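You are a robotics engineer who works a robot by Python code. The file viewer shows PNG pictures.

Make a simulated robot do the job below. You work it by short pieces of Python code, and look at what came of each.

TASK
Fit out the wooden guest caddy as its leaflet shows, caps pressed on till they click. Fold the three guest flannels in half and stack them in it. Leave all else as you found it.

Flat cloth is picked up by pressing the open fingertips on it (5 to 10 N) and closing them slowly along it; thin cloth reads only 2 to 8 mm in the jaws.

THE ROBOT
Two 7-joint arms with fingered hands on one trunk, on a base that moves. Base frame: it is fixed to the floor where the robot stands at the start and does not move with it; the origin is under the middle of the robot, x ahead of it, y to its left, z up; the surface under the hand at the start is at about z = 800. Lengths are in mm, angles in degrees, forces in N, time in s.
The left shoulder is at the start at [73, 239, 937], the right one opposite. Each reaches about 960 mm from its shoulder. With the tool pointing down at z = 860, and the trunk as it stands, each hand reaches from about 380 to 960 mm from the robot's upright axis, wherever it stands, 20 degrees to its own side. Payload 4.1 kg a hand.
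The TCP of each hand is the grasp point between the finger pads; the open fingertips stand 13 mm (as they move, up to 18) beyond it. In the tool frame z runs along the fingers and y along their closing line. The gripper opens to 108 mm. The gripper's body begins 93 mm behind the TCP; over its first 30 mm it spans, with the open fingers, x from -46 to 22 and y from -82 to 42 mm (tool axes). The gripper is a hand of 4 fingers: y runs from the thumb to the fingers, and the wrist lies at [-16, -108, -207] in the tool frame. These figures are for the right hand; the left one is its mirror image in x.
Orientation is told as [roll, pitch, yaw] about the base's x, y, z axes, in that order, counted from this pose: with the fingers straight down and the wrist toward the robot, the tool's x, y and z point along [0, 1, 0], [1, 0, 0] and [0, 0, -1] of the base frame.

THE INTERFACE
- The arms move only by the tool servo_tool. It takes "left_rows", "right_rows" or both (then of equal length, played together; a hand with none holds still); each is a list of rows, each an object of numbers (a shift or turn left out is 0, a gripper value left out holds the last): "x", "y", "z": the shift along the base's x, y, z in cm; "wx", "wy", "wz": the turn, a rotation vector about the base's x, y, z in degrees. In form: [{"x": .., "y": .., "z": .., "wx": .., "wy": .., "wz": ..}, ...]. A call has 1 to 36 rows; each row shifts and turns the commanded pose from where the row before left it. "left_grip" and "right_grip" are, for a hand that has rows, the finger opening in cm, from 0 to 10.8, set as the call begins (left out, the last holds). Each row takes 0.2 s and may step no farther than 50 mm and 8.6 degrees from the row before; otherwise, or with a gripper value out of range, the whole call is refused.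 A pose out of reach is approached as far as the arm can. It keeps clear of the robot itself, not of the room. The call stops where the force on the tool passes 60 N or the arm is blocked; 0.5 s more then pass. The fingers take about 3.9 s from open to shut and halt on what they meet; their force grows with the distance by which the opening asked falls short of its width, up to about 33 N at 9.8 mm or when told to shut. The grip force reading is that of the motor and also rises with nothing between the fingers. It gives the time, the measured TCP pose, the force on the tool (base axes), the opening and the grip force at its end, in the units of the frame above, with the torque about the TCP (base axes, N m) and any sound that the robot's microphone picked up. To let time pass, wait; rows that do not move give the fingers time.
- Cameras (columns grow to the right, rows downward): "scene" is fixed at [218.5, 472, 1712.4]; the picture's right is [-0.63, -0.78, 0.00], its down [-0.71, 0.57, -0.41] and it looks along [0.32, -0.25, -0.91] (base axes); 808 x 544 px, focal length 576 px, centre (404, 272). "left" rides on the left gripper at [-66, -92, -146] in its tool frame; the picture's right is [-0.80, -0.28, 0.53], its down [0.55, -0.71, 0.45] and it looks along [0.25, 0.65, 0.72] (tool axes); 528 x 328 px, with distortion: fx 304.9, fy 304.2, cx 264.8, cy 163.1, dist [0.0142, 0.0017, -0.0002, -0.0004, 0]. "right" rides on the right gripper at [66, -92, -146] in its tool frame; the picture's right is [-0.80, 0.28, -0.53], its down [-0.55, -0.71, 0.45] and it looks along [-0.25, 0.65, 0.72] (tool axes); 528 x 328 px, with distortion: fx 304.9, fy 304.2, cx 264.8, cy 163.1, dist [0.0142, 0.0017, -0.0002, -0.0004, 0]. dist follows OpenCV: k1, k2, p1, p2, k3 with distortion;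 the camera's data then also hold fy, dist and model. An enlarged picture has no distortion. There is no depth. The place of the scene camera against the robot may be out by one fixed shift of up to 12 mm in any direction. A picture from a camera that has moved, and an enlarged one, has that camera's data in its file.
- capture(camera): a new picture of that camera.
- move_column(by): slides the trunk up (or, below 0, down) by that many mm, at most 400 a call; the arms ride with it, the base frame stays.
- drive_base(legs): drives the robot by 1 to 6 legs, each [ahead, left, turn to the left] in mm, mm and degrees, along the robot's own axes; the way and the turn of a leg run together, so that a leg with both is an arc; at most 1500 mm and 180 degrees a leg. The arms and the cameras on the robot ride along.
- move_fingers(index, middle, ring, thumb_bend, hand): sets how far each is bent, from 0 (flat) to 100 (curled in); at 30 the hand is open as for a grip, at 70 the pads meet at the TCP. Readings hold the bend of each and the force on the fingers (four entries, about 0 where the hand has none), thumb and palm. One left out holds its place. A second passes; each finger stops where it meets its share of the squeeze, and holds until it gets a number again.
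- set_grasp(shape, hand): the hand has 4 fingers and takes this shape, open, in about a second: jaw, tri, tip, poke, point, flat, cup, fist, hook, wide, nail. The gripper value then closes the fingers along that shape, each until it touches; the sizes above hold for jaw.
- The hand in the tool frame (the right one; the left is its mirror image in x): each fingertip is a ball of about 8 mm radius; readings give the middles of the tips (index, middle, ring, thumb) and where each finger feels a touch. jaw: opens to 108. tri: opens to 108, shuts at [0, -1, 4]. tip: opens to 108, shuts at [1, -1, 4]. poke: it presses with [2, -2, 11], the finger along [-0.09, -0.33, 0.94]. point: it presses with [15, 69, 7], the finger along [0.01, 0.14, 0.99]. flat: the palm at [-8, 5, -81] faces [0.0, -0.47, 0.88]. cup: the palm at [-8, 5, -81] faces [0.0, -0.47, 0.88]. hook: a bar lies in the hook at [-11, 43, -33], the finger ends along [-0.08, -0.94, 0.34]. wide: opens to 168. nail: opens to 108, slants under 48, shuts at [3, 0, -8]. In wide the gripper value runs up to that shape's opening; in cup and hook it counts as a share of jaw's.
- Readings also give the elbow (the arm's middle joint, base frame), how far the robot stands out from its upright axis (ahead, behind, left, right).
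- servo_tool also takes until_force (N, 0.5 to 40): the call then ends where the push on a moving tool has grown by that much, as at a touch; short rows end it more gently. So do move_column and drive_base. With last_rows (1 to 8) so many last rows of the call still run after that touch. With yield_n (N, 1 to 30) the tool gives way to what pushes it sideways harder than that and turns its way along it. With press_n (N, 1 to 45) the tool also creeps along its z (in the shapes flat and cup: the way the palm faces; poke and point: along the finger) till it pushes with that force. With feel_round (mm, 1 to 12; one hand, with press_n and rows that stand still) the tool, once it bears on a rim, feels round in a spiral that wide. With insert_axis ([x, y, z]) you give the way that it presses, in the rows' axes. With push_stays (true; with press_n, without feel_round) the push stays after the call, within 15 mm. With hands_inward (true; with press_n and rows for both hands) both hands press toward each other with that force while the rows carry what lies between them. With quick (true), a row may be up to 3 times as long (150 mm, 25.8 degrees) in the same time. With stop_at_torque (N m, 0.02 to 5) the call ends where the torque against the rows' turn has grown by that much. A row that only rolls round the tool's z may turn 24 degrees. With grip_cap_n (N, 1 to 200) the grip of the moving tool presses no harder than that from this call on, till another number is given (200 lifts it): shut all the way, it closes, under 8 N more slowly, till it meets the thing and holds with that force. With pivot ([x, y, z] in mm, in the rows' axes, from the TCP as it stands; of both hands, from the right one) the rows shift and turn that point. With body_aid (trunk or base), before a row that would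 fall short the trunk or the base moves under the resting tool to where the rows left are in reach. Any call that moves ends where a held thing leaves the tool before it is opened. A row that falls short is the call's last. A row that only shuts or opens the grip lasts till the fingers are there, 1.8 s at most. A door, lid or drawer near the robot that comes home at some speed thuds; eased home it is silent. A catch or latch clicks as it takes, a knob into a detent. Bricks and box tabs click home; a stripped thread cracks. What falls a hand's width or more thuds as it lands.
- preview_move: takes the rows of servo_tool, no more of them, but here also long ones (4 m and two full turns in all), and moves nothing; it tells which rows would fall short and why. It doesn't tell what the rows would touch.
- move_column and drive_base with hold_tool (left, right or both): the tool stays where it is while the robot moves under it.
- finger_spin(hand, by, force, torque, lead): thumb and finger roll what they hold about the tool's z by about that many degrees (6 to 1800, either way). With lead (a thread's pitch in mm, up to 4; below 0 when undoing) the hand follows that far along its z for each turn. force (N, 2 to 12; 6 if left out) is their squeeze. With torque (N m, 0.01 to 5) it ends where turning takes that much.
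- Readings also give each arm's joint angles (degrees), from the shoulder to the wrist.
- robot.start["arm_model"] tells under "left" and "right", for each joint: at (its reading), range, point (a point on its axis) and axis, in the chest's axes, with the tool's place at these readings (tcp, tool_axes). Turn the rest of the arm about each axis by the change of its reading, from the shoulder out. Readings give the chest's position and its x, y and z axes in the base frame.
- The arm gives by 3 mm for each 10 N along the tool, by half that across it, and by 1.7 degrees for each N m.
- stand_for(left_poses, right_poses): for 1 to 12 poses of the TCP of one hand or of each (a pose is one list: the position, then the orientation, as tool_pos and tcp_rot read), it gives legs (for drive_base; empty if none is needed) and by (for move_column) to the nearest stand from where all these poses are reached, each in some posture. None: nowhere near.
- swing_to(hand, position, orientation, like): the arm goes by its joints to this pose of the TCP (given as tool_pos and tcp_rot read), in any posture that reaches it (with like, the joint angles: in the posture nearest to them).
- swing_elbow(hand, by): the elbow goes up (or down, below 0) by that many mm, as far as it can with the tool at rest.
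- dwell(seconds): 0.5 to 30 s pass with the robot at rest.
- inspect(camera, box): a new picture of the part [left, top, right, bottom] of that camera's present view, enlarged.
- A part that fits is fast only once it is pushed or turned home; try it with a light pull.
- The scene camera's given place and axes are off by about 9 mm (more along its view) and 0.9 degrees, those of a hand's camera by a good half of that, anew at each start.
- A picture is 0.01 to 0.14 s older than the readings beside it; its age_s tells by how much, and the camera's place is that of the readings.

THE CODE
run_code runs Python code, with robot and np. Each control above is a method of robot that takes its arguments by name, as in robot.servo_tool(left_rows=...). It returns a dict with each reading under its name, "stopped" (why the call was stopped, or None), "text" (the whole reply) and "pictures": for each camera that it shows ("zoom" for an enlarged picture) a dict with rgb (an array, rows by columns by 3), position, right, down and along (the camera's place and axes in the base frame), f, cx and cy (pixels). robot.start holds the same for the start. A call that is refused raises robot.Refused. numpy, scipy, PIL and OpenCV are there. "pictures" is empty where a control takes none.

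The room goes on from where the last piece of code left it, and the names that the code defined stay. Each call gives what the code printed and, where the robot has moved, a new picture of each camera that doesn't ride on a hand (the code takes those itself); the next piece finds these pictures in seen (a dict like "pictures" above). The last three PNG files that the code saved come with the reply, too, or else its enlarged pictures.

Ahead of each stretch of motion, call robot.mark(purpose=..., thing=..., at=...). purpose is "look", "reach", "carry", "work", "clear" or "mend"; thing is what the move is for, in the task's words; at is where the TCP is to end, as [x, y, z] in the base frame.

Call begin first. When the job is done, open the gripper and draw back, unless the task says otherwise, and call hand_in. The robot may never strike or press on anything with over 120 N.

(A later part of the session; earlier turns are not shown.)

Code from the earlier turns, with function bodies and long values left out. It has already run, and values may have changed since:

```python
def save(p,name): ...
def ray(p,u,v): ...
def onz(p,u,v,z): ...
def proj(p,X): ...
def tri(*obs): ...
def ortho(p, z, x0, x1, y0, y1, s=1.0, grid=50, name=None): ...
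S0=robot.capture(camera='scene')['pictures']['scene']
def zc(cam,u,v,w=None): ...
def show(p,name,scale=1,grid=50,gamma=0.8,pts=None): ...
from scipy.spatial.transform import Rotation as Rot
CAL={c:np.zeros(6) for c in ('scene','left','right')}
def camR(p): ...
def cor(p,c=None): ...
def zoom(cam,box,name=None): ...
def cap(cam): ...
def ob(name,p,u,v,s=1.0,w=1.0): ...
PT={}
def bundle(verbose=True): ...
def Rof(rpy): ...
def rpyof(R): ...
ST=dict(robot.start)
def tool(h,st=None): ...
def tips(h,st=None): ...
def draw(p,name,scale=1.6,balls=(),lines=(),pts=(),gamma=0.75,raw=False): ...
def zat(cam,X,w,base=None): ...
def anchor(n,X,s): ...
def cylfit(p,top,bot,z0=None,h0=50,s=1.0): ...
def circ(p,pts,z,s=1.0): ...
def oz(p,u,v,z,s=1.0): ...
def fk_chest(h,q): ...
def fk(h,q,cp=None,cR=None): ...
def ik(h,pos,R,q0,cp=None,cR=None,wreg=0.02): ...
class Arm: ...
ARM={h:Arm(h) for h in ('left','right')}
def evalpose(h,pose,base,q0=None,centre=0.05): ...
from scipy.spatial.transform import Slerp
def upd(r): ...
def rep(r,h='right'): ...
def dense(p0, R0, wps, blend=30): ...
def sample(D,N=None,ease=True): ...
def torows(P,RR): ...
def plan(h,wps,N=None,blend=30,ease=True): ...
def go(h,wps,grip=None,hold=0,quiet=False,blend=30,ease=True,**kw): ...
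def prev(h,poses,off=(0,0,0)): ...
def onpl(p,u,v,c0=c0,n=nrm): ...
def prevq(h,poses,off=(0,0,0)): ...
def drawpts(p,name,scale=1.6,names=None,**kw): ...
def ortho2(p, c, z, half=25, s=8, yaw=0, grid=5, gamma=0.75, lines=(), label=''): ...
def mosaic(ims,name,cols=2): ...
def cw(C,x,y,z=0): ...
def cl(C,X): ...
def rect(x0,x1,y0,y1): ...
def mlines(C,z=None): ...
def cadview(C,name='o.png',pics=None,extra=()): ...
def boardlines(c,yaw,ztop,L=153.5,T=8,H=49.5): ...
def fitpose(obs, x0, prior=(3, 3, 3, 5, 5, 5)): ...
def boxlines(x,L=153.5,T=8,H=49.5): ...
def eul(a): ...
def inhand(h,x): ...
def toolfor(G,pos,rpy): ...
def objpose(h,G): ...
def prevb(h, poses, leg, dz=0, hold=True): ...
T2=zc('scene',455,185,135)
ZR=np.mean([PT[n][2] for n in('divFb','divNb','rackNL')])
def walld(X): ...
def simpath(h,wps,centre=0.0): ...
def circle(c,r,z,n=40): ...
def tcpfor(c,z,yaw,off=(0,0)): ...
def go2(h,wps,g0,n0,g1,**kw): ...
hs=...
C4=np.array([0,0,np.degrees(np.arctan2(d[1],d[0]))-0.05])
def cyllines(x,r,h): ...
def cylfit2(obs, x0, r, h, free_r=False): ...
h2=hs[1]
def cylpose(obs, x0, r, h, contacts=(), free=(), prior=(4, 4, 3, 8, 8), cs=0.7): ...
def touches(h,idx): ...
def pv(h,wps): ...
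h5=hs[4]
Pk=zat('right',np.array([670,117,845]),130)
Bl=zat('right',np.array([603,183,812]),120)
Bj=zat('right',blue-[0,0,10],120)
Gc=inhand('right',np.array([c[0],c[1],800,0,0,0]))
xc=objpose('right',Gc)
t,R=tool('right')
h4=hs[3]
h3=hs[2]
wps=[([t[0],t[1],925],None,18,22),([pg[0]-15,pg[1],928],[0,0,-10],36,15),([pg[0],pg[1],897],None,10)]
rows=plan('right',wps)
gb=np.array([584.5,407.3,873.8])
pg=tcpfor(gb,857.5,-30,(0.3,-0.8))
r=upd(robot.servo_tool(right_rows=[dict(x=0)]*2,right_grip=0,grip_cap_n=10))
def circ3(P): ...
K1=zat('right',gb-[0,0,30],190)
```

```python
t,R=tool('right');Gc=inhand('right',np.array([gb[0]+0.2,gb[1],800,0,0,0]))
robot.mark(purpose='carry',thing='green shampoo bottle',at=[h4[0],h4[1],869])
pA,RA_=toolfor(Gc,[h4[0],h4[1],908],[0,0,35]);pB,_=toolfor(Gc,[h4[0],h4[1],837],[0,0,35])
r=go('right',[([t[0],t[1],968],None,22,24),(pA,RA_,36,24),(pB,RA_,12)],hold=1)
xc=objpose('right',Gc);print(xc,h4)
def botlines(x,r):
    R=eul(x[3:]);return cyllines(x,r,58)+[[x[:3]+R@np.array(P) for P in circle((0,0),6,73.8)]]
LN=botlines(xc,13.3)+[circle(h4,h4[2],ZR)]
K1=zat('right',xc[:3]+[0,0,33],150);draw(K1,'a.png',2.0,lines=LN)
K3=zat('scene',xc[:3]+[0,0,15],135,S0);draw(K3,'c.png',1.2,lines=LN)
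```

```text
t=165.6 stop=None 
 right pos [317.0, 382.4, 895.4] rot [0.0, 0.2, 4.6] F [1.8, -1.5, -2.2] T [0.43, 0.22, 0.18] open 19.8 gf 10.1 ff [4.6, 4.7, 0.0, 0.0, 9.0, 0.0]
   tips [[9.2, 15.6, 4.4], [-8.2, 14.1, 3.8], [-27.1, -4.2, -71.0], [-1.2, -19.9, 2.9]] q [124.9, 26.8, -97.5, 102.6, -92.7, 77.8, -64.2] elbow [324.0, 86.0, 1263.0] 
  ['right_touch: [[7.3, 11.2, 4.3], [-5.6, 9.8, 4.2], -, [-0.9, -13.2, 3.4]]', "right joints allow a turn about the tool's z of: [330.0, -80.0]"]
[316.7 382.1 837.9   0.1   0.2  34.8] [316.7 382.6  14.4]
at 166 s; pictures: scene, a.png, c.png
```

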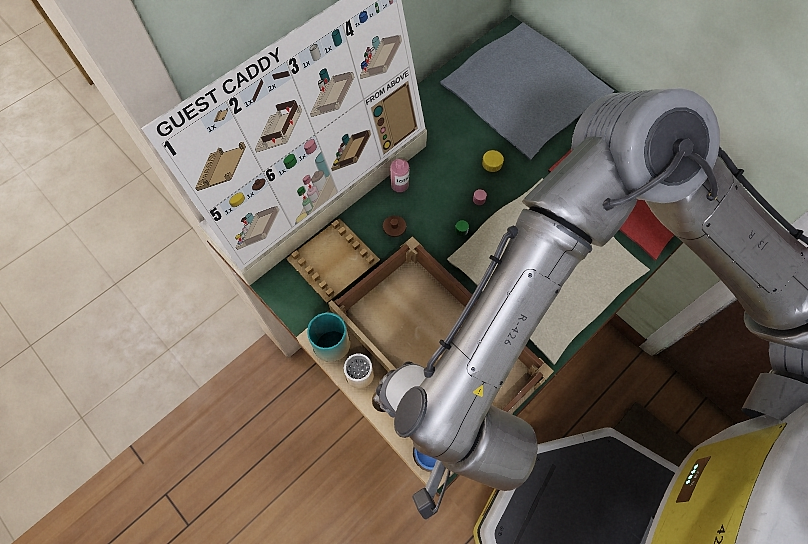

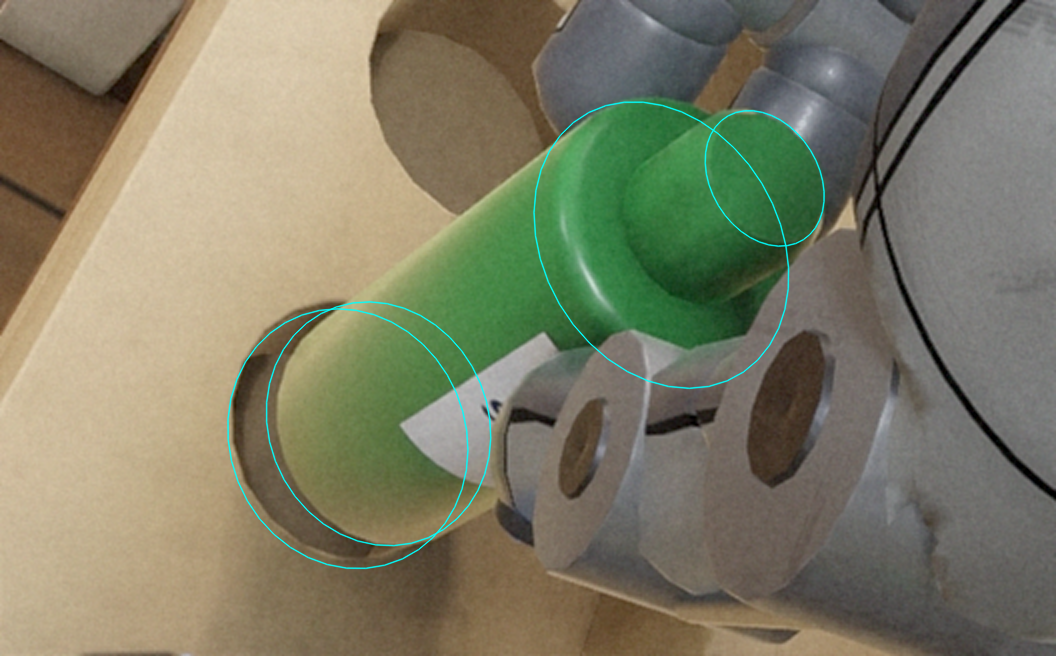

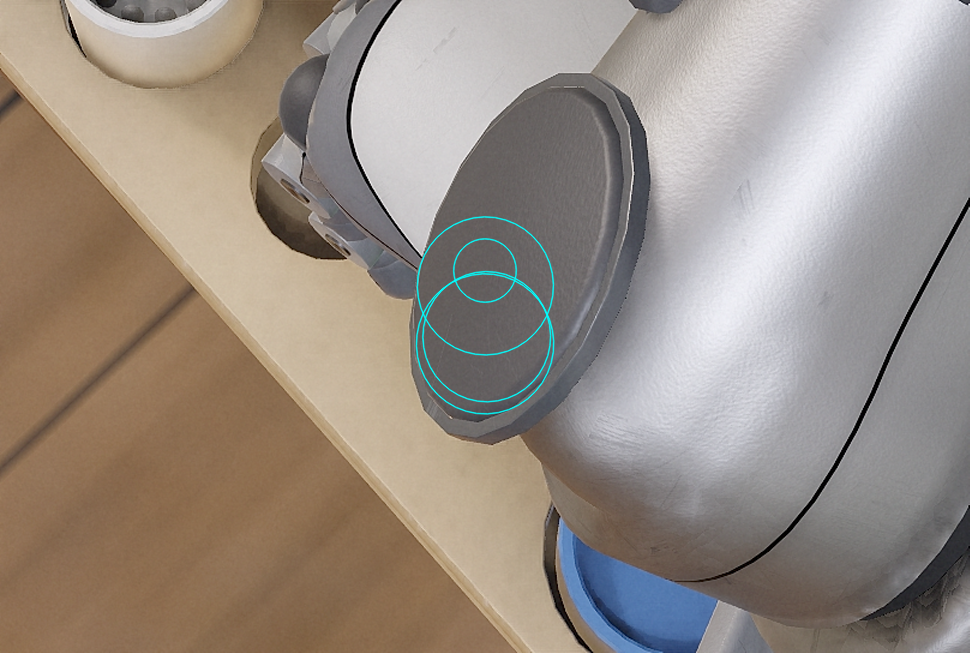

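```python
t,R=tool('right')
r=go('right',[(t+[0.7,1.1,-3],R,2.5,1),(t+[0.7,1.1,-28.5],R,5)],until_force=6)
xc=objpose('right',Gc);print(xc)
if xc[2]<814:
    robot.mark(purpose='clear',thing='green shampoo bottle',at=[t[0],t[1],915])
    r=upd(robot.servo_tool(right_rows=[dict(x=0)],right_grip=3.6));rep(r)
K1=zat('right',xc[:3]+[0,0,43],150);draw(K1,'a.png',2.0,lines=botlines(np.array([h4[0],h4[1],811.5,0,0,0]),13.3)+[circle(h4,h4[2],ZR)])
```

```text
t=168.0 stop=stopped in row 8 (right hand): the force on the tool changed by as much as was asked; the commanded pose now lies on the row's line, as far along as the tool got 
 right pos [317.5, 383.9, 869.1] rot [0.0, 0.1, 4.6] F [0.5, -0.9, -0.9] T [0.23, -0.05, 0.09] open 19.8 gf 10.0 ff [4.7, 5.2, 0.0, 0.0, 9.6, 0.0]
   tips [[9.2, 15.6, 4.4], [-8.2, 14.1, 3.8], [-27.1, -4.2, -71.0], [-1.4, -18.8, 2.7]] q [123.6, 24.7, -99.4, 102.8, -94.7, 76.2, -61.6] elbow [327.0, 98.0, 1252.0] 
  ['right_touch: [[7.0, 10.6, 4.4], [-5.3, 9.9, 4.7], -, [-1.0, -14.5, 3.2]]', "right joints allow a turn about the tool's z of: [320.0, -80.0]", "stopped in row 8 (right hand): the force on the tool changed by as much as was asked; the commanded pose now lies on the row's line, as far along as the tool got"]
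[317.3 383.6 811.6   0.1   0.1  34.8]
t=169.4 stop=None 
 right pos [317.6, 383.9, 868.9] rot [0.0, 0.2, 4.6] F [0.4, -0.8, -1.6] T [0.21, -0.05, 0.07] open 37.1 gf 0.1 ff [0.0, 0.0, 0.1, 0.0, 0.0, 0.1]
   tips [[9.5, 24.9, 4.1], [-9.1, 25.8, 3.3], [-26.4, -8.6, -62.2], [-1.7, -27.1, 3.0]] q [123.5, 24.7, -99.4, 102.8, -94.7, 76.2, -61.6] elbow [327.0, 98.0, 1252.0] 
  ['left_mean force: [0.97, -0.1, 1.14]', 'right_mean force: [0.39, -0.81, -1.19]', "right joints allow a turn about the tool's z of: [320.0, -80.0]"]
at 169 s; pictures: scene, a.png
```

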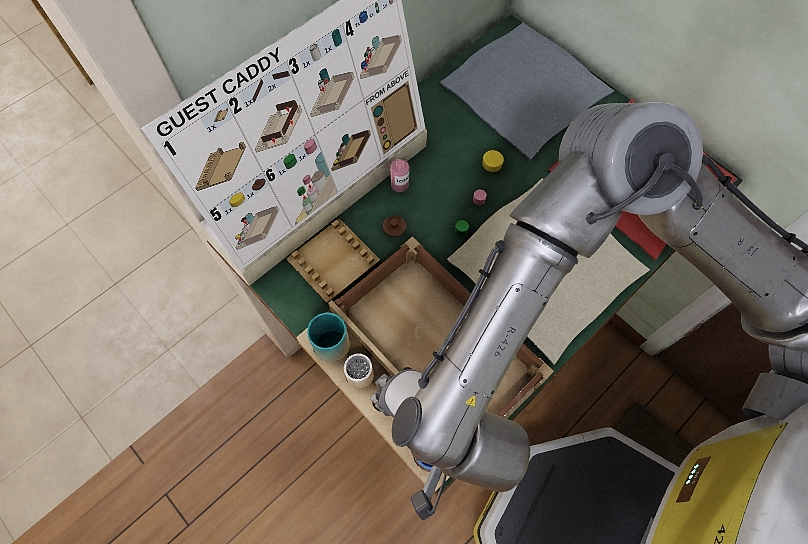

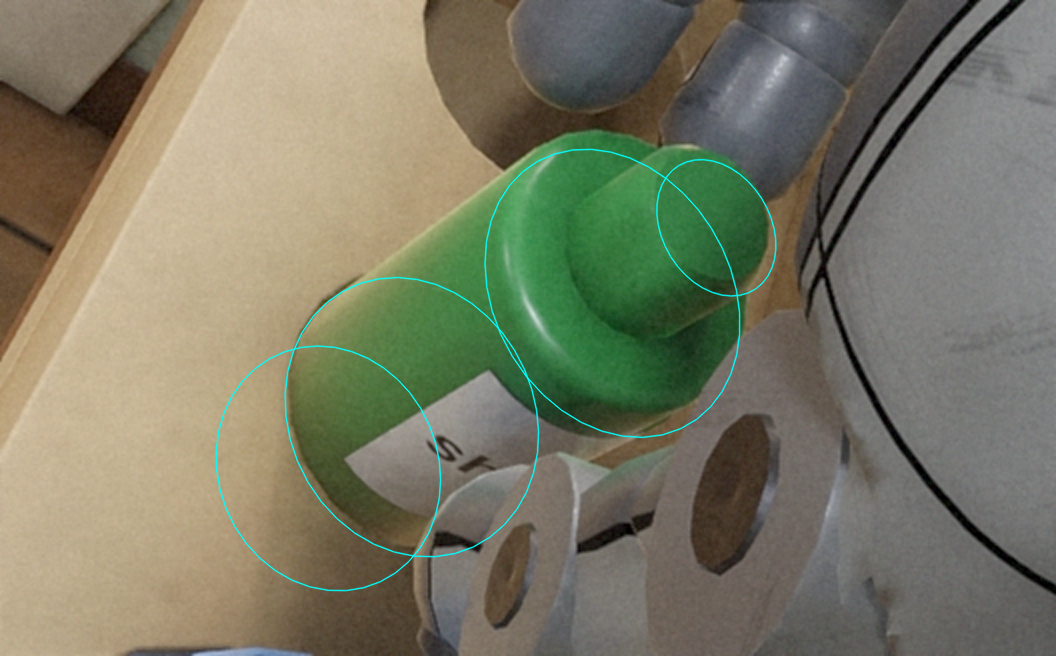

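```python
def handspheres(h,op,shape='tri'):
    ty=op/2+8;f=(ty-16.5)/45.5;S=[]
    pip=np.array([46+21*f,-31-19*f]);tip=np.array([ty,4.]);dip=pip*.45+tip*.55+[3,1]
    for x in ([9.5,-9.5] if shape=='tri' else [9.5,-9.5,-28]):
        S+=[(x,*tip,8),(x,*dip,10),(x,*((dip+pip)/2),10),(x,*pip,11),(x,*((pip+[25,-75])/2),11),(x,25,-75,14)]
    if shape=='tri': S+=[(-28,25,-27,11),(-28,0,-33,10),(-28,25,-50,11),(-28,25,-75,14)]
    tx=-op*0.075
    S+=[(tx,-ty,3,8.5),(tx,-ty-15+f*6,-14,11),(tx,-ty*.6-33,-40,14),(-2,-55,-72,24),(0,5,-100,26),(-25,5,-100,26),(-14,-45,-122,36),(-16,-75,-160,45),(70,-101,-157,22),(45,-98,-170,12)]
    S=np.array(S,float)
    if h=='left': S[:,0]*=-1
    return S
def armspheres(h,q,cp,cR):
    t,R,P,A=ARM[h].fk(np.array(q,float));P=P@cR.T+cp;A=A@cR.T
    n=np.cross(A[4],A[5]);M=np.array([A[4],-A[5],n]).T;k=np.linalg.solve(M,P[5]-P[4]);W=P[4]+A[4]*k[0]
    S=[(*W,62),(*P[5],66),(*P[6],50),(*P[3],80)]
    for s in np.linspace(.2,.85,5): S.append((*(P[4]*(1-s)+W*s),50))
    S.append((*P[4],55))
    for s in (.2,.45,.7): S.append((*(P[2]*(1-s)+P[3]*s),62))
    return np.array(S)
LFc=PT['lf3']+[0.5,0,0];a5=np.radians(4.9);LFs=np.array([-np.sin(a5),np.cos(a5),0]);LFu=np.array([np.cos(a5)*np.sin(np.radians(16)),np.sin(a5)*np.sin(np.radians(16)),np.cos(np.radians(16))]);LFn=np.cross(LFs,LFu)
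CYL={'teal':(hs[0][0],hs[0][1],29,895),'white':(hs[1][0],hs[1][1],21,873),'green':(hs[3][0],hs[3][1],13.3,872),'gneck':(hs[3][0],hs[3][1],7,886),'blue':(hs[4][0],hs[4][1],25.4,844)}
def boxd(L,lo,hi): return np.linalg.norm(np.maximum(np.maximum(lo-L,L-hi),0),axis=-1)
def clear(S,cyl=None,walls=True):
    P=S[:,:3];r=S[:,3];o={}
    L=np.stack([(P-LFc)@LFs,(P-LFc)@LFu,(P-LFc)@LFn],1);o['leaf']=boxd(L,np.array([-88,-120,-1]),np.array([330,245,6]))-r
    o['wallR']=walld(P)-r;o['wallB']=(838-P[:,0])*np.cos(a5)-(P[:,1]+33)*np.sin(a5)-r
    o['table']=np.where(P[:,0]>200,P[:,2]-800-r,999)
    Lc=np.array([[*cl(C4,p),p[2]] for p in P]);o['div']=boxd(Lc,np.array([-296.3,156.9,800]),np.array([18.7,165,859.7]))-r
    o['rack']=boxd(Lc,np.array([-296.3,165,800]),np.array([18.7,234,832]))-r
    o['long']=boxd(Lc,np.array([-296.3,-18.7,800]),np.array([18.7,-4,860]))-r
    o['far']=boxd(Lc,np.array([4,-18.7,800]),np.array([18.7,160,860]))-r;o['near']=boxd(Lc,np.array([-296.3,-18.7,800]),np.array([-281.5,160,860]))-r
    for n,(x,y,rr,z) in (CYL if cyl is None else cyl).items():
        o[n]=np.hypot(np.maximum(np.hypot(P[:,0]-x,P[:,1]-y)-rr,0),np.maximum(P[:,2]-z,0))-r
    return {n:(round(float(v.min()),1),int(v.argmin())) for n,v in o.items()}
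def check(h,pos,R,op,shape='tri',lim=25,cyl=None,q0=None):
    R=Rof(R) if np.ndim(R)==1 else R
    S=handspheres(h,op,shape);S[:,:3]=S[:,:3]@R.T+pos
    cp=np.array(ST['chest position']);cR=np.array(ST['chest axes']).T
    t0,R0=tool(h);q=np.array(ST[h+'_joint angles'] if q0 is None else q0,float)
    if q0 is None:
        sl=Slerp([0,1],Rot.from_matrix(np.array([R0,R])))
        for s in np.linspace(0,1,9)[1:]: q,e,_=ARM[h].ik(cR.T@(t0*(1-s)+np.array(pos)*s-cp),cR.T@sl(s).as_matrix(),q,it=15)
    else: q,e,_=ARM[h].ik(cR.T@(np.array(pos)-cp),cR.T@R,q)
    a=clear(S,cyl);b=clear(armspheres(h,q,cp,cR),cyl)
    return 'hand',{k:v for k,v in a.items() if v[0]<lim},'arm',{k:v for k,v in b.items() if v[0]<60},'e',round(e),q.round().tolist()
pb=np.array([670,117,873.5])
def lean(yaw,deg,dirn=4.9): # hand's top leans away from heading dirn
    a=np.radians(dirn);return Rot.from_rotvec(np.radians(-deg)*np.array([-np.sin(a),np.cos(a),0])).as_matrix()@Rof([0,0,yaw])
for yw in (-50,-60,-70,-80):
    for ln in (0,10,16):
        print(yw,ln,check('right',[pb[0],pb[1],856],lean(yw,ln),42))
print('test long board touch',check('right',[652.7,309.1,875.4],[0,-12,6],17))
```

```text
-50 0 ('hand', {'leaf': (-9.3, 1)}, 'arm', {}, 'e', 0, [108.0, 47.0, -116.0, 66.0, -91.0, 81.0, -73.0])
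-50 10 ('hand', {'leaf': (-5.2, 1)}, 'arm', {}, 'e', 0, [110.0, 48.0, -117.0, 75.0, -99.0, 78.0, -60.0])
-50 16 ('hand', {'leaf': (-3.0, 0)}, 'arm', {}, 'e', 0, [111.0, 48.0, -118.0, 80.0, -104.0, 77.0, -51.0])
-60 0 ('hand', {'leaf': (-4.0, 1)}, 'arm', {'leaf': (50.4, 0)}, 'e', 0, [107.0, 44.0, -117.0, 60.0, -87.0, 86.0, -68.0])
-60 10 ('hand', {'leaf': (-0.7, 0)}, 'arm', {}, 'e', 0, [109.0, 46.0, -117.0, 70.0, -95.0, 82.0, -55.0])
-60 16 ('hand', {'leaf': (0.0, 0)}, 'arm', {}, 'e', 0, [110.0, 46.0, -118.0, 75.0, -99.0, 81.0, -47.0])
-70 0 ('hand', {'leaf': (2.1, 1)}, 'arm', {'leaf': (36.1, 0)}, 'e', 0, [106.0, 41.0, -117.0, 54.0, -84.0, 91.0, -63.0])
-70 10 ('hand', {'leaf': (3.1, 0)}, 'arm', {}, 'e', 0, [108.0, 43.0, -118.0, 65.0, -90.0, 87.0, -50.0])
-70 16 ('hand', {'leaf': (3.6, 0)}, 'arm', {}, 'e', 0, [109.0, 44.0, -118.0, 70.0, -94.0, 85.0, -42.0])
-80 0 ('hand', {'leaf': (-9.3, 24)}, 'arm', {'leaf': (21.2, 0)}, 'e', 0, [105.0, 38.0, -118.0, 47.0, -80.0, 96.0, -59.0])
-80 10 ('hand', {'leaf': (7.3, 0)}, 'arm', {'leaf': (48.4, 0)}, 'e', 0, [107.0, 41.0, -118.0, 59.0, -86.0, 91.0, -46.0])
-80 16 ('hand', {'leaf': (7.5, 0)}, 'arm', {}, 'e', 0, [108.0, 43.0, -118.0, 65.0, -90.0, 88.0, -38.0])
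test long board touch ('hand', {'leaf': (-3.2, 9)}, 'arm', {}, 'e', 0, [110.0, 39.0, -109.0, 74.0, -109.0, 56.0, -96.0])
at 169 s; pictures: none, as the robot has not moved
```

```python
Rp=lean(-80,10)
for dy in (0,10,20,30):
    R_=eul([0,0,dy])@Rp
    print(dy,check('right',[h3[0],h3[1],867.5],R_,41,lim=12),prevq('right',[[340,380,930,0,0,0],[*pb[:2],930,*rpyof(Rp)],[*pb[:2],856,*rpyof(Rp)],[*pb[:2],930,*rpyof(Rp)],[*h3[:2],950,*rpyof(R_)],[*h3[:2],867,*rpyof(R_)]]))
t,R=tool('right')
pg=np.array([pb[0],pb[1],856])-Rp@[0.7,-1,0]+[-0.6,0,0]
wps=[([t[0],t[1],922],None,16,16),([620,135,925],Rp,36,20),([pg[0]-2,pg[1],895],None,12)]
P,RR=sample(dense(t,R,wps));print(min(check('right',p,Rm,44,lim=999,q0=ST['right_joint angles'])[1]['leaf'][0] for p,Rm in zip(P,RR.as_matrix())))
robot.mark(purpose='reach',thing='pink lotion bottle',at=list(pg))
r=go('right',wps,grip=44)
K1=zat('right',pb-[0,0,30],190);draw(K1,'a.png',lines=[circle(pb,6,873.5),circle(pb,16.4,859),circle(pb,16.4,800)],balls=[(X,8) for X in tips('right')])
```

```text
0 ('hand', {'div': (-1.7, 6), 'gneck': (2.0, 13)}, 'arm', {}, 'e', 0, [119.0, 10.0, -108.0, 67.0, -65.0, 103.0, -9.0]) every row is in reach
10 ('hand', {'div': (-2.2, 6), 'gneck': (3.9, 13)}, 'arm', {}, 'e', 0, [120.0, 12.0, -107.0, 72.0, -70.0, 100.0, -15.0]) every row is in reach
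20 ('hand', {'div': (-1.9, 6), 'white': (11.6, 0), 'gneck': (7.6, 13)}, 'arm', {}, 'e', 0, [121.0, 14.0, -106.0, 77.0, -75.0, 96.0, -20.0]) every row is in reach
30 ('hand', {'div': (-0.9, 6), 'white': (6.6, 0)}, 'arm', {}, 'e', 0, [122.0, 16.0, -105.0, 82.0, -79.0, 93.0, -25.0]) every row is in reach
21.0
t=174.3 stop=None 
 right pos [667.4, 115.5, 894.8] rot [10.0, -1.1, -80.1] F [-1.8, 1.1, -1.3] T [-0.17, -0.2, 0.04] open 44.2 gf 0.1 ff [0.0, 0.1, 0.0, 0.0, 0.1, 0.0]
   tips [[10.9, 29.2, 4.6], [-8.9, 30.0, 4.1], [-27.2, -6.4, -60.6], [-2.8, -30.3, 2.6]] q [110.3, 43.2, -117.0, 60.3, -85.5, 93.6, -47.2] elbow [395.0, -34.0, 1191.0] 
  ["right joints allow a turn about the tool's z of: [60.0, -120.0]"]
at 174 s; pictures: scene, a.png
```

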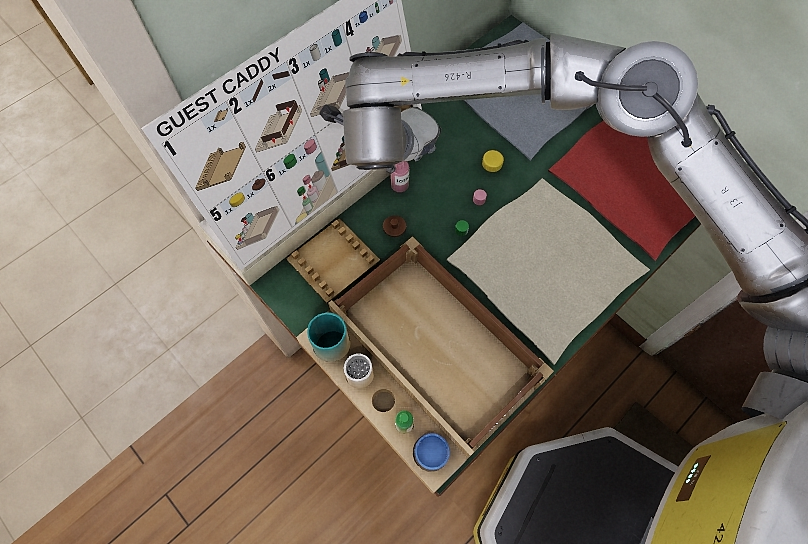

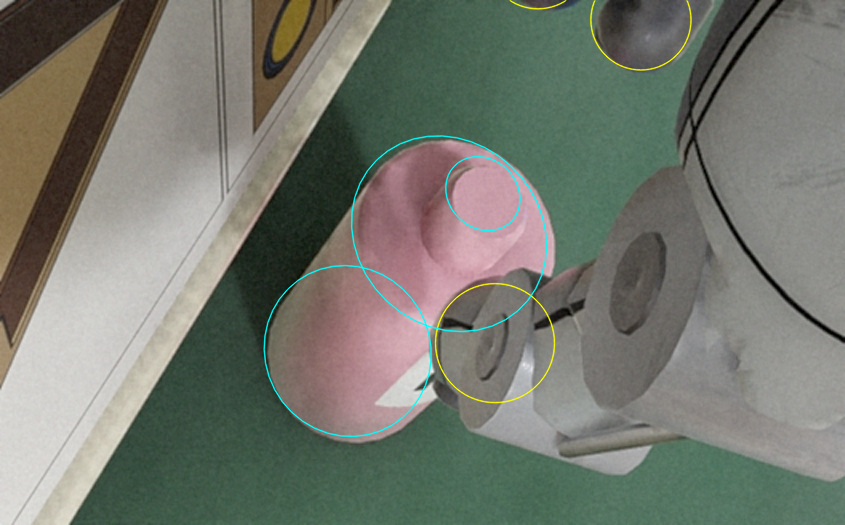

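```python
pb=np.array([669.0,117.1,873.5])
pg=np.array([pb[0],pb[1],857.3])-Rp@[0.7,-1.2,0]+[-0.6,0,0]
r=go('right',[([pg[0],pg[1],885],Rp,6,2),(pg,Rp,7)],until_force=7,quiet=True);print(r['stopped'],r['right_finger forces'])
r=upd(robot.servo_tool(right_rows=[dict(x=0)]*2,right_grip=0,grip_cap_n=10));rep(r)
t,R=tool('right');Gc=inhand('right',np.array([pb[0],pb[1],800,0,0,0]))
if r['right_opening']>20:
    robot.mark(purpose='carry',thing='pink lotion bottle',at=[h3[0],h3[1],870])
    pA,RA_=toolfor(Gc,[h3[0]+0.5,h3[1]+0.7,900],[0,0,24]);pB,_=toolfor(Gc,[h3[0]+0.5,h3[1]+0.7,839],[0,0,24])
    r=go('right',[(t+[-3,0,22],None,9,10),([635,135,945],None,24,30),([400,330,960],RA_,36,30),(pA,RA_,20,16),(pB,RA_,10)],hold=1)
    xc=objpose('right',Gc);print(xc,h3)
    LN=botlines(xc,16.4)+[circle(h3,h3[2],ZR)]
    K1=zat('right',xc[:3]+[0,0,33],160);draw(K1,'a.png',2.0,lines=LN)
    K3=zat('scene',xc[:3]+[0,0,15],135,S0);draw(K3,'c.png',1.2,lines=LN)
```

```text
None [0.1, 0.0, 0.0, 0.0, 0.1, 0.0]
t=178.2 stop=None 
 right pos [667.7, 115.7, 857.2] rot [10.0, -1.2, -80.1] F [0.3, 0.5, -0.5] T [0.11, 0.16, 0.05] open 27.8 gf 8.8 ff [3.7, 2.4, 0.1, 0.0, 6.2, 0.1]
   tips [[9.0, 20.3, 3.6], [-10.0, 17.9, 3.9], [-26.4, -7.1, -67.0], [-1.5, -21.8, 3.4]] q [107.4, 42.3, -117.1, 60.9, -86.4, 91.2, -44.7] elbow [402.0, -32.0, 1172.0] 
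  ['left_mean force: [1.57, 0.14, -0.02]', 'right_mean force: [0.24, 0.57, -0.45]', 'right_touch: [[7.2, 15.3, 2.8], [-7.2, 12.8, 4.2], -, [-0.7, -16.5, 3.0]]', "right joints allow a turn about the tool's z of: [70.0, -110.0]"]
t=183.7 stop=None 
 right pos [363.9, 386.2, 895.5] rot [10.0, -1.0, -55.8] F [0.3, -1.0, -0.7] T [0.39, 0.17, 0.17] open 25.9 gf 10.0 ff [5.7, 3.9, 0.1, 0.0, 7.8, 0.0]
   tips [[9.0, 20.3, 3.6], [-9.4, 17.5, 3.6], [-27.3, -4.7, -70.2], [-1.5, -21.8, 3.4]] q [123.6, 16.4, -103.9, 80.2, -75.4, 96.8, -23.4] elbow [309.0, 147.0, 1233.0] 
  ['right_touch: [[7.2, 15.1, 3.8], [-5.5, 12.8, 3.9], -, [-1.1, -17.2, 3.3]]', "right joints allow a turn about the tool's z of: [270.0, -130.0]"]
[364.4 388.2 838.3   0.2   0.   24.3] [364.2 386.8  17.8]
at 184 s; pictures: scene, a.png, c.png
```

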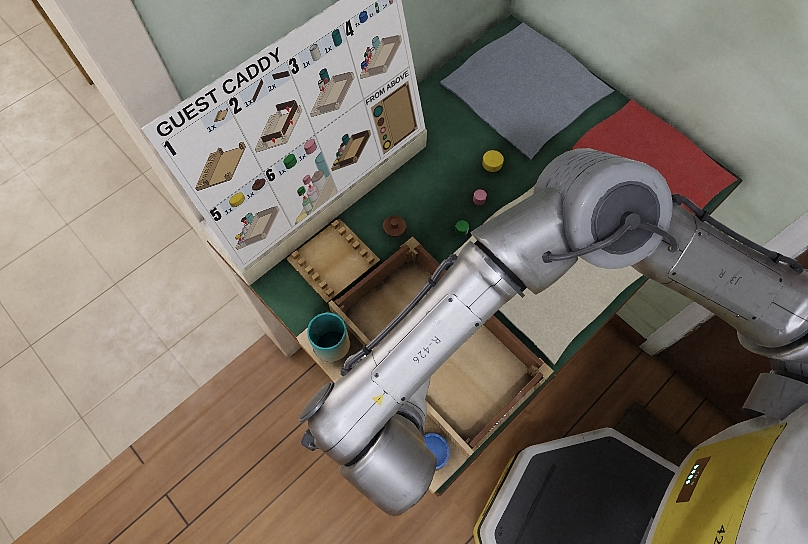

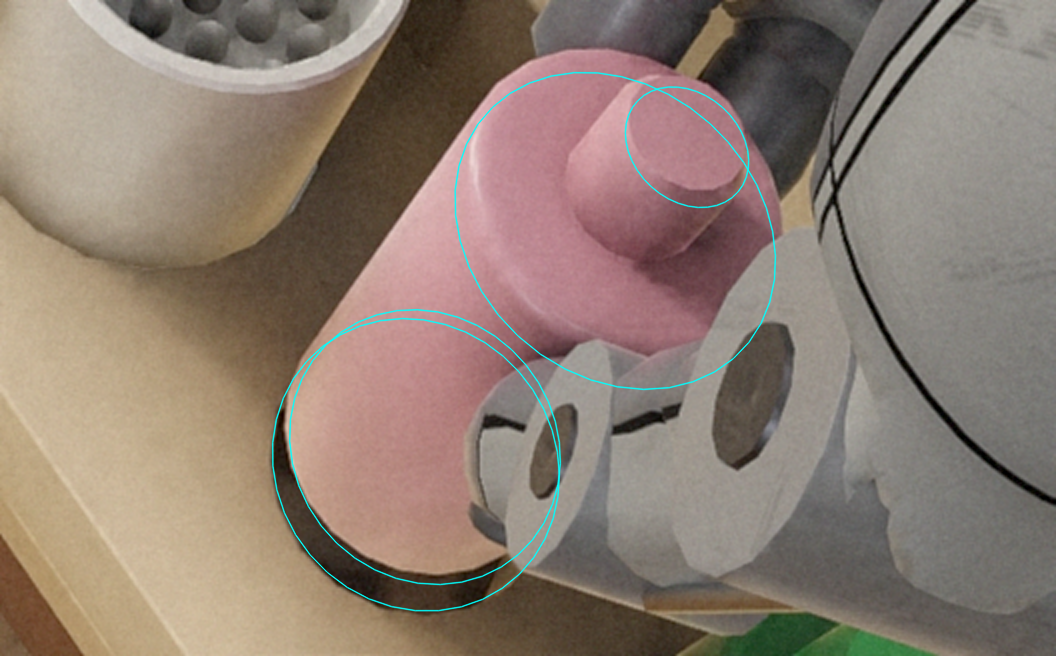

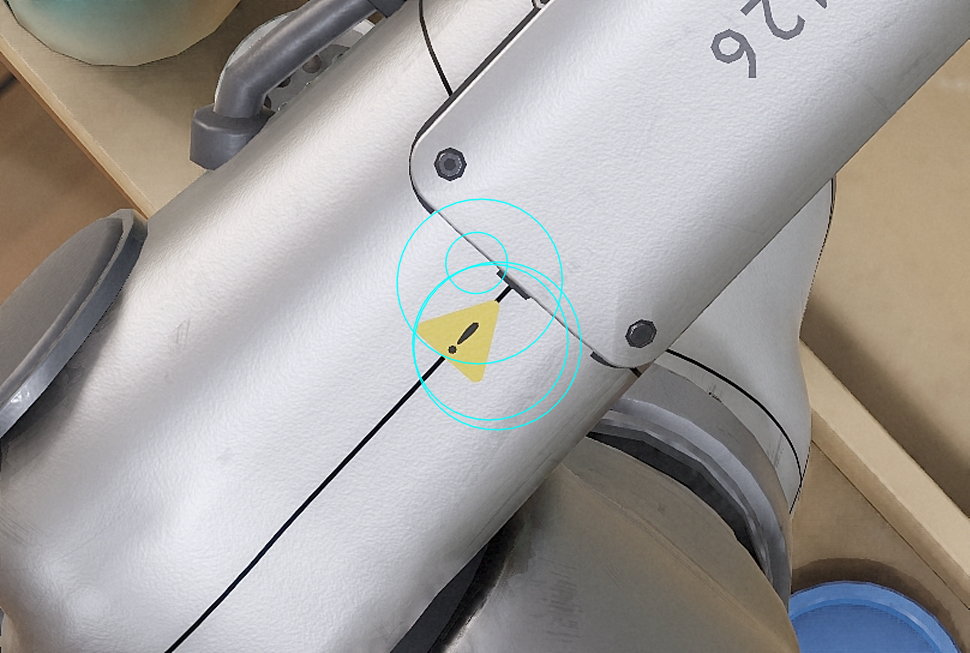

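```python
t,R=tool('right')
r=go('right',[(t+[-1.8,-1.2,-3],R,2.5,1),(t+[-1.8,-1.2,-28],R,5)],until_force=6)
xc=objpose('right',Gc);print(xc,[cl(C4,X) for X in tips('right')])
if xc[2]<815:
    robot.mark(purpose='clear',thing='pink lotion bottle',at=[t[0],t[1],915])
    r=upd(robot.servo_tool(right_rows=[dict(x=0)],right_grip=3.8));rep(r)
K1=zat('right',xc[:3]+[0,0,43],160);draw(K1,'a.png',2.0,lines=botlines(np.array([h3[0],h3[1],811.5,0,0,0]),16.4)+[circle(h3,h3[2],ZR)])
```

```text
t=186.1 stop=stopped in row 8 (right hand): the force on the tool changed by as much as was asked; the commanded pose now lies on the row's line, as far along as the tool got 
 right pos [362.4, 384.9, 869.1] rot [10.0, -1.0, -55.8] F [0.3, 0.8, 2.5] T [0.15, 0.28, -0.12] open 26.2 gf 10.1 ff [5.6, 3.8, 0.0, 0.0, 7.8, 0.0]
   tips [[9.0, 20.3, 3.6], [-9.4, 17.5, 3.6], [-27.3, -4.7, -70.2], [-1.5, -21.8, 3.4]] q [122.4, 15.1, -105.7, 81.0, -75.7, 94.4, -21.6] elbow [311.0, 154.0, 1222.0] 
  ['right_touch: [[6.8, 15.1, 2.4], [-5.8, 12.9, 4.3], -, [-0.6, -16.8, 2.3]]', "right joints allow a turn about the tool's z of: [270.0, -130.0]", "stopped in row 8 (right hand): the force on the tool changed by as much as was asked; the commanded pose now lies on the row's line, as far along as the tool got"]
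[362.9 386.9 811.9   0.2   0.   24.3] [array([-133.8,  185.2]), array([-150.9,  178.7]), array([-188.9,  184.2]), array([-163.4,  216.8])]
t=187.6 stop=None 
 right pos [362.3, 385.6, 869.0] rot [10.0, -1.0, -55.8] F [-0.1, 2.5, 2.8] T [0.19, 0.31, -0.09] open 36.8 gf 0.1 ff [0.0, 2.3, 0.0, 0.0, 0.0, 0.0]
   tips [[8.6, 25.2, 3.7], [-8.9, 25.0, 3.7], [-27.2, -7.0, -66.8], [-2.3, -26.6, 2.6]] q [122.4, 15.0, -105.7, 81.0, -75.7, 94.3, -21.6] elbow [311.0, 154.0, 1222.0] 
  ['left_mean force: [1.4, -0.8, 0.93]', 'right_mean force: [0.31, 1.11, 2.45]', 'right_touch: [-, [-11.9, 30.4, 8.1], -, -]', "right joints allow a turn about the tool's z of: [270.0, -130.0]"]
at 188 s; pictures: scene, a.png
```

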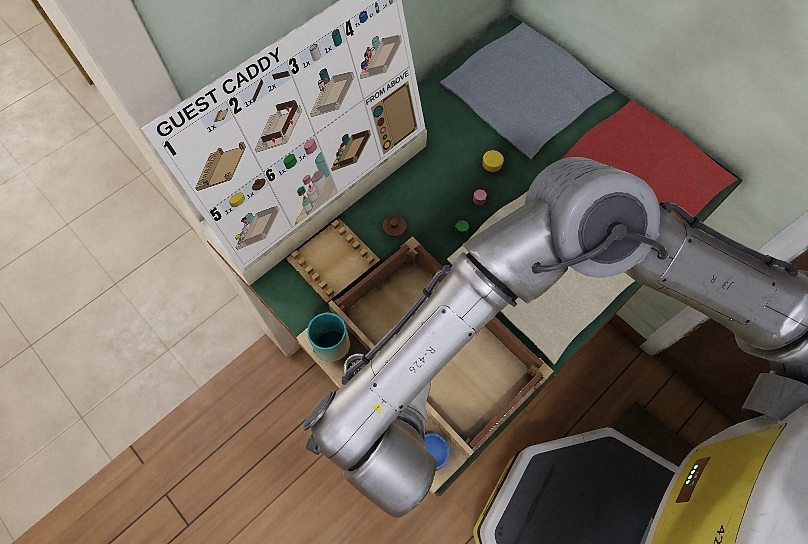

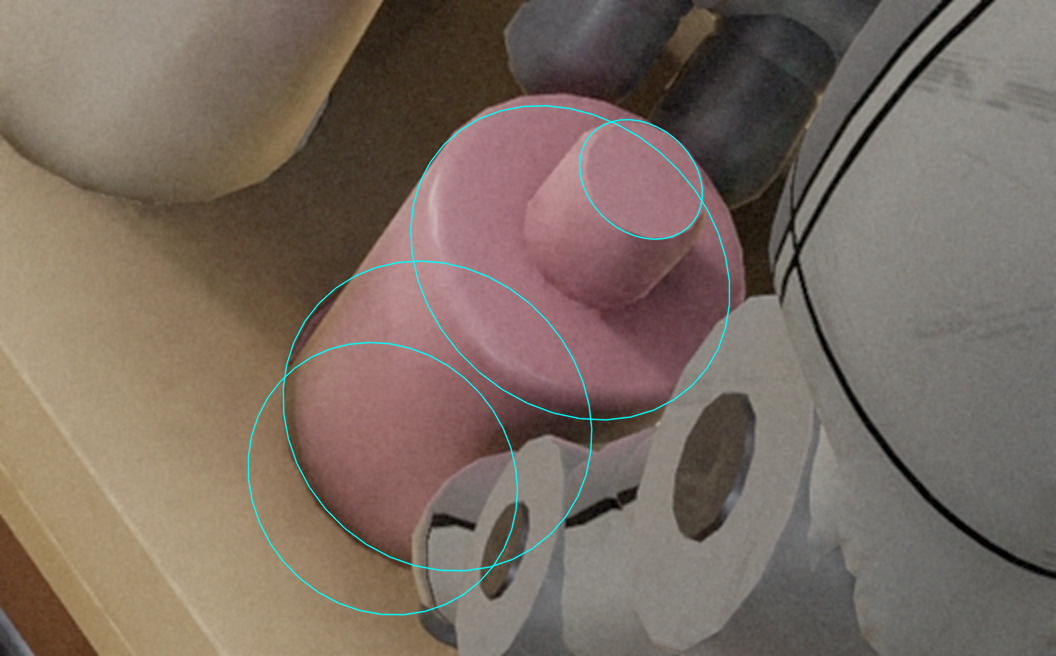

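```python
CYL['pink']=(h3[0],h3[1],16.4,872);CYL['pneck']=(h3[0],h3[1],7,886)
print('rim outer',circ(Bj,[(232,200),(693,280),(480,497),(290,50),(300,370)],832,1.6))
print('rim inner',circ(Bj,[(268,200),(665,280),(450,25),(490,464),(350,390),(600,80)],832,1.6))
for z in (820,823,826): print(z,'floor',circ(Bj,[(430,50),(340,62),(626,280),(590,410),(560,110)],z,1.6))
cy={k:v for k,v in CYL.items() if k!='blue'}
for yw in (-80,-65,-50,-40,40,50,60,70,85,95):
    print(yw,check('right',[h5[0],h5[1],856],[0,0,yw],46,lim=10,cyl=cy))
for yw in (-80,-65,-50,60,70):
    print(yw,'brown',check('right',[h2[0],h2[1],893],[0,0,yw],22,lim=14,cyl={k:v for k,v in CYL.items() if k!='white'}))
```

```text
rim outer (array([612.1,  81.2,  25.6]), np.float64(0.9))
rim inner (array([611.8,  80.9,  22.4]), np.float64(1.1))
820 floor (array([613.5,  78.5,  22.5]), np.float64(0.4))
823 floor (array([612.5,  80.1,  22.1]), np.float64(0.4))
826 floor (array([611.4,  81.7,  21.8]), np.float64(0.4))
-80 ('hand', {'div': (-5.1, 6)}, 'arm', {}, 'e', 0, [119.0, 10.0, -103.0, 77.0, -56.0, 102.0, -2.0])
-65 ('hand', {'div': (-5.7, 6)}, 'arm', {}, 'e', 0, [121.0, 10.0, -102.0, 81.0, -62.0, 100.0, -12.0])
-50 ('hand', {'div': (-4.1, 6)}, 'arm', {}, 'e', 0, [123.0, 11.0, -101.0, 87.0, -69.0, 97.0, -21.0])
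-40 ('hand', {'div': (-1.9, 6), 'green': (7.5, 1)}, 'arm', {}, 'e', 0, [124.0, 12.0, -100.0, 90.0, -74.0, 94.0, -27.0])
40 ('hand', {'div': (1.2, 17), 'near': (4.2, 17), 'green': (-0.0, 7), 'gneck': (4.0, 12)}, 'arm', {}, 'e', 0, [124.0, 29.0, -98.0, 116.0, -106.0, 59.0, -78.0])
50 ('hand', {'div': (-0.7, 17), 'near': (0.6, 17), 'green': (1.6, 12), 'gneck': (1.4, 12)}, 'arm', {}, 'e', 0, [123.0, 32.0, -99.0, 117.0, -108.0, 53.0, -87.0])
60 ('hand', {'div': (-1.2, 16), 'near': (0.1, 17), 'green': (1.9, 12), 'gneck': (2.0, 12)}, 'arm', {}, 'e', 0, [122.0, 34.0, -100.0, 117.0, -107.0, 45.0, -98.0])
70 ('hand', {'div': (-3.4, 16), 'near': (4.3, 17), 'green': (4.0, 12), 'gneck': (5.5, 12)}, 'arm', {}, 'e', 0, [121.0, 36.0, -102.0, 116.0, -104.0, 37.0, -111.0])
85 ('hand', {'div': (-5.0, 16)}, 'arm', {}, 'e', 0, [121.0, 38.0, -108.0, 113.0, -89.0, 24.0, -141.0])
95 ('hand', {'div': (-4.8, 16)}, 'arm', {}, 'e', 0, [117.0, 40.0, -108.0, 111.0, -73.0, 22.0, -168.0])
-80 brown ('hand', {}, 'arm', {}, 'e', 0, [116.0, 10.0, -109.0, 50.0, -64.0, 110.0, -29.0])
-65 brown ('hand', {}, 'arm', {}, 'e', 0, [118.0, 13.0, -108.0, 58.0, -70.0, 104.0, -38.0])
-50 brown ('hand', {'teal': (10.0, 1)}, 'arm', {}, 'e', 0, [119.0, 16.0, -106.0, 66.0, -75.0, 98.0, -46.0])
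60 brown ('hand', {'teal': (10.2, 7)}, 'arm', {}, 'e', 0, [111.0, 43.0, -98.0, 94.0, -87.0, 42.0, -141.0])
70 brown ('hand', {}, 'arm', {}, 'e', 0, [108.0, 44.0, -97.0, 92.0, -79.0, 40.0, -159.0])
at 188 s; pictures: none, as the robot has not moved
```

```python
yl=np.array([600.4,-50,814.2]);t,R=tool('right')
pg=tcpfor(yl,815.3,-36,(0.5,-2))
wps=[([t[0],t[1]+1.5,925],None,14,18),([pg[0]-15,pg[1]+25,900],[0,0,-36],42,30),([pg[0],pg[1],845],None,14)]
o=simpath('right',wps)
rows=plan('right',wps)
r=upd(robot.servo_tool(right_rows=rows[:3]))
robot.mark(purpose='reach',thing='yellow lid',at=list(pg))
r=upd(robot.servo_tool(right_rows=rows[3:],right_grip=5.2));rep(r)
K1=zat('right',yl-[0,0,5],110);draw(K1,'a.png',lines=[circle(yl,20,814.2),circle(yl,20,800)],balls=[(X,8) for X in tips('right')])
H1s=zc('scene',375,385,135);draw(H1s,'b.png',1.2)
H2s=zc('scene',420,435,135);draw(H2s,'c.png',1.2)
```

```text
end q [ 113.   76. -121.   98. -105.   70.  -79.] err 0 elbow [ 334. -242. 1203.] wall min 144.0
t=192.7 stop=None 
 right pos [601.4, -52.2, 844.6] rot [-0.2, 0.0, -36.2] F [1.1, -0.2, -0.2] T [0.17, 0.26, 0.13] open 49.3 gf 0.1 ff [0.0, 0.1, 0.0, 0.0, 0.0, 0.0]
   tips [[9.2, 33.3, 4.4], [-8.9, 33.6, 4.6], [-27.8, -7.8, -59.7], [-3.2, -34.1, 3.2]] q [112.8, 76.5, -121.0, 98.8, -104.6, 70.8, -78.6] elbow [332.0, -245.0, 1203.0] 
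  ["right joints allow a turn about the tool's z of: [290.0, -60.0]"]
at 193 s; pictures: scene, a.png, b.png, c.png
```

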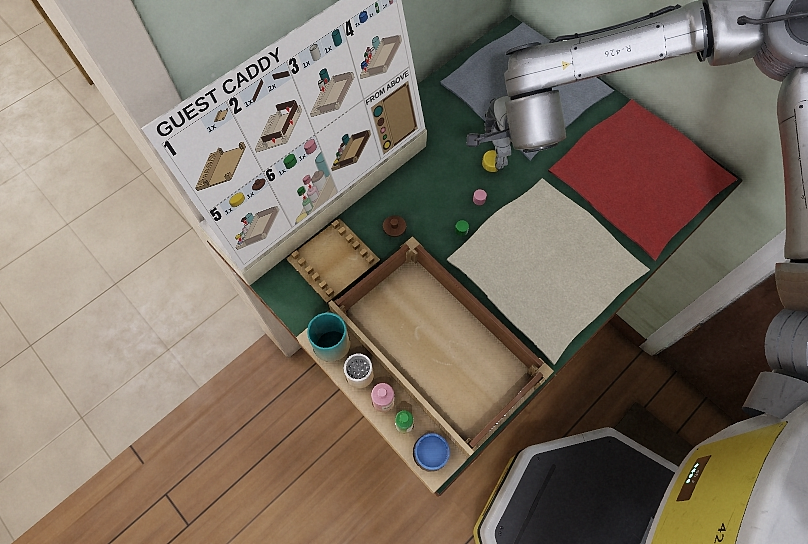

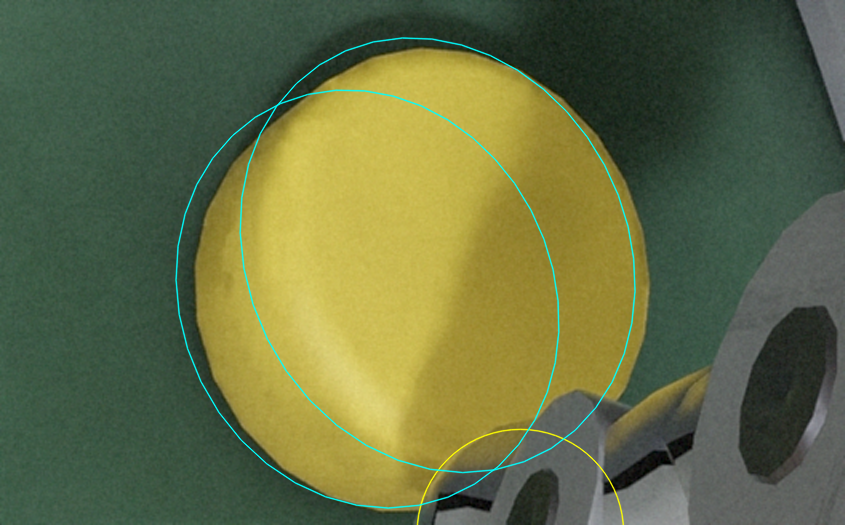

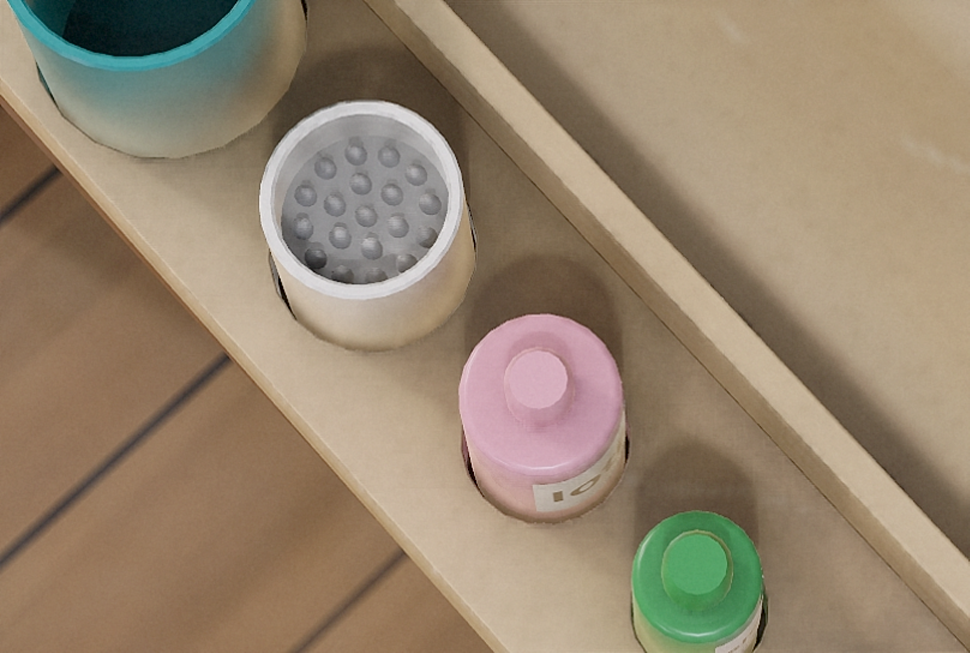

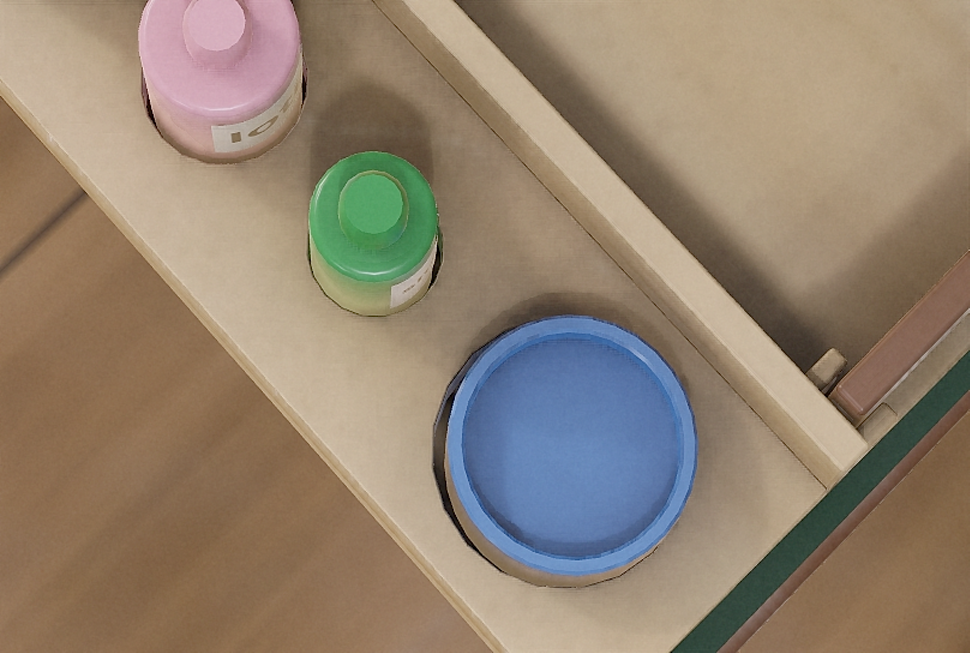

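```python
jar=circ(H2s,[(448,444),(697,445),(573,315),(572,575)],843.8,1.2)[0];jin=circ(H2s,[(461,444),(682,445),(572,332),(572,558)],843.8,1.2)[0];print(jar,jin)
wt=circ(H1s,[(259,201),(466,199),(363,100),(362,300)],873,1.2)[0];print('white',wt,circ(H1s,[(272,200),(452,199),(363,113),(362,285)],873,1.2)[0])
pn=circ(H1s,[(509,379),(568,379),(538,350),(538,409)],885.3,1.2)[0];gn=circ(H2s,[(345,203),(403,203),(374,174),(374,233)],885.3,1.2)[0];print(pn,gn)
yl=np.array([599.6,-51.5,814.5]);pg=tcpfor(yl,815.8,-36,(0.5,-2))
r=go('right',[(pg,[0,0,-36],7)],until_force=7,quiet=True);print(r['stopped'],r['right_finger forces'])
r=upd(robot.servo_tool(right_rows=[dict(x=0)]*3,right_grip=0,grip_cap_n=8));rep(r)
c,rr=circ3([ST['right_touch'][i] for i in (0,1,3)]);print(c,rr)
t,R=tool('right');cc=t+R@[c[0],c[1],0];print(cc);Gc=inhand('right',np.array([(cc[0]+yl[0])/2,(cc[1]+yl[1])/2,800.3,0,0,0]))
robot.mark(purpose='carry',thing='yellow disc for the blue jar',at=[jar[0],jar[1],856])
pA,RA_=toolfor(Gc,[jar[0],jar[1],895],[0,0,0]);pB,_=toolfor(Gc,[jar[0],jar[1],850],[0,0,0])
r=go('right',[([t[0]-5,t[1]+5,905],None,18,40),(pA,RA_,42,16),(pB,RA_,9)],hold=1)
xc=objpose('right',Gc);print(xc,jar)
LN=cyllines(xc,20,14.2)+[circle(jar,jar[2],843.8),circle(jin,jin[2],843.8)]
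K1=zat('right',xc[:3]+[0,0,2],140);draw(K1,'a.png',2.0,lines=LN)
```

```text
[259.1 376.2  25.5] [259.2 376.4  22.4]
white [418.8 390.5  21.2] [419.  390.5  18.3]
[364.3 385.6   5.9] [316.3 382.8   5.8]
None [0.0, 0.0, 0.0, 0.0, 0.0, 0.1]
t=197.6 stop=None 
 right pos [601.5, -53.3, 816.4] rot [-0.2, 0.0, -36.2] F [0.0, -0.9, 1.0] T [0.39, 0.1, 0.07] open 29.4 gf 8.1 ff [4.0, 3.3, 0.0, 0.0, 7.0, 0.0]
   tips [[8.8, 24.4, 4.1], [-8.1, 21.8, 4.2], [-27.1, -4.6, -70.8], [-2.2, -23.8, 3.3]] q [109.7, 75.4, -121.1, 98.9, -106.8, 68.8, -75.9] elbow [341.0, -241.0, 1192.0] 
  ['left_mean force: [2.28, -0.52, 0.47]', 'right_mean force: [-0.02, -0.99, 0.91]', 'right_touch: [[8.6, 18.4, 5.2], [-6.8, 16.3, 5.1], -, [-0.4, -18.6, 3.5]]', "right joints allow a turn about the tool's z of: [290.0, -60.0]"]
[3.3 0.1] 19.059452608240765
[603.5 -50.7 816.4]
t=202.9 stop=None 
 right pos [258.8, 374.9, 866.3] rot [0.1, -0.2, -35.7] F [-0.4, 0.9, -1.3] T [0.03, 0.03, -0.05] open 28.8 gf 7.7 ff [4.0, 2.2, 0.0, 0.1, 6.6, 0.0]
   tips [[9.4, 23.9, 3.4], [-9.8, 20.1, 4.5], [-27.1, -4.6, -70.8], [-2.2, -23.8, 3.3]] q [126.8, 13.5, -100.8, 93.4, -73.4, 91.4, -29.7] elbow [286.0, 165.0, 1244.0] 
  ['right_touch: [[8.8, 17.5, 4.9], [-6.4, 16.5, 4.8], -, [-0.5, -17.3, 4.5]]', "right joints allow a turn about the tool's z of: [290.0, -130.0]"]
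[258.9 377.1 850.2   0.1  -0.3   0.5] [259.1 376.2  25.5]
at 203 s; pictures: scene, a.png
```

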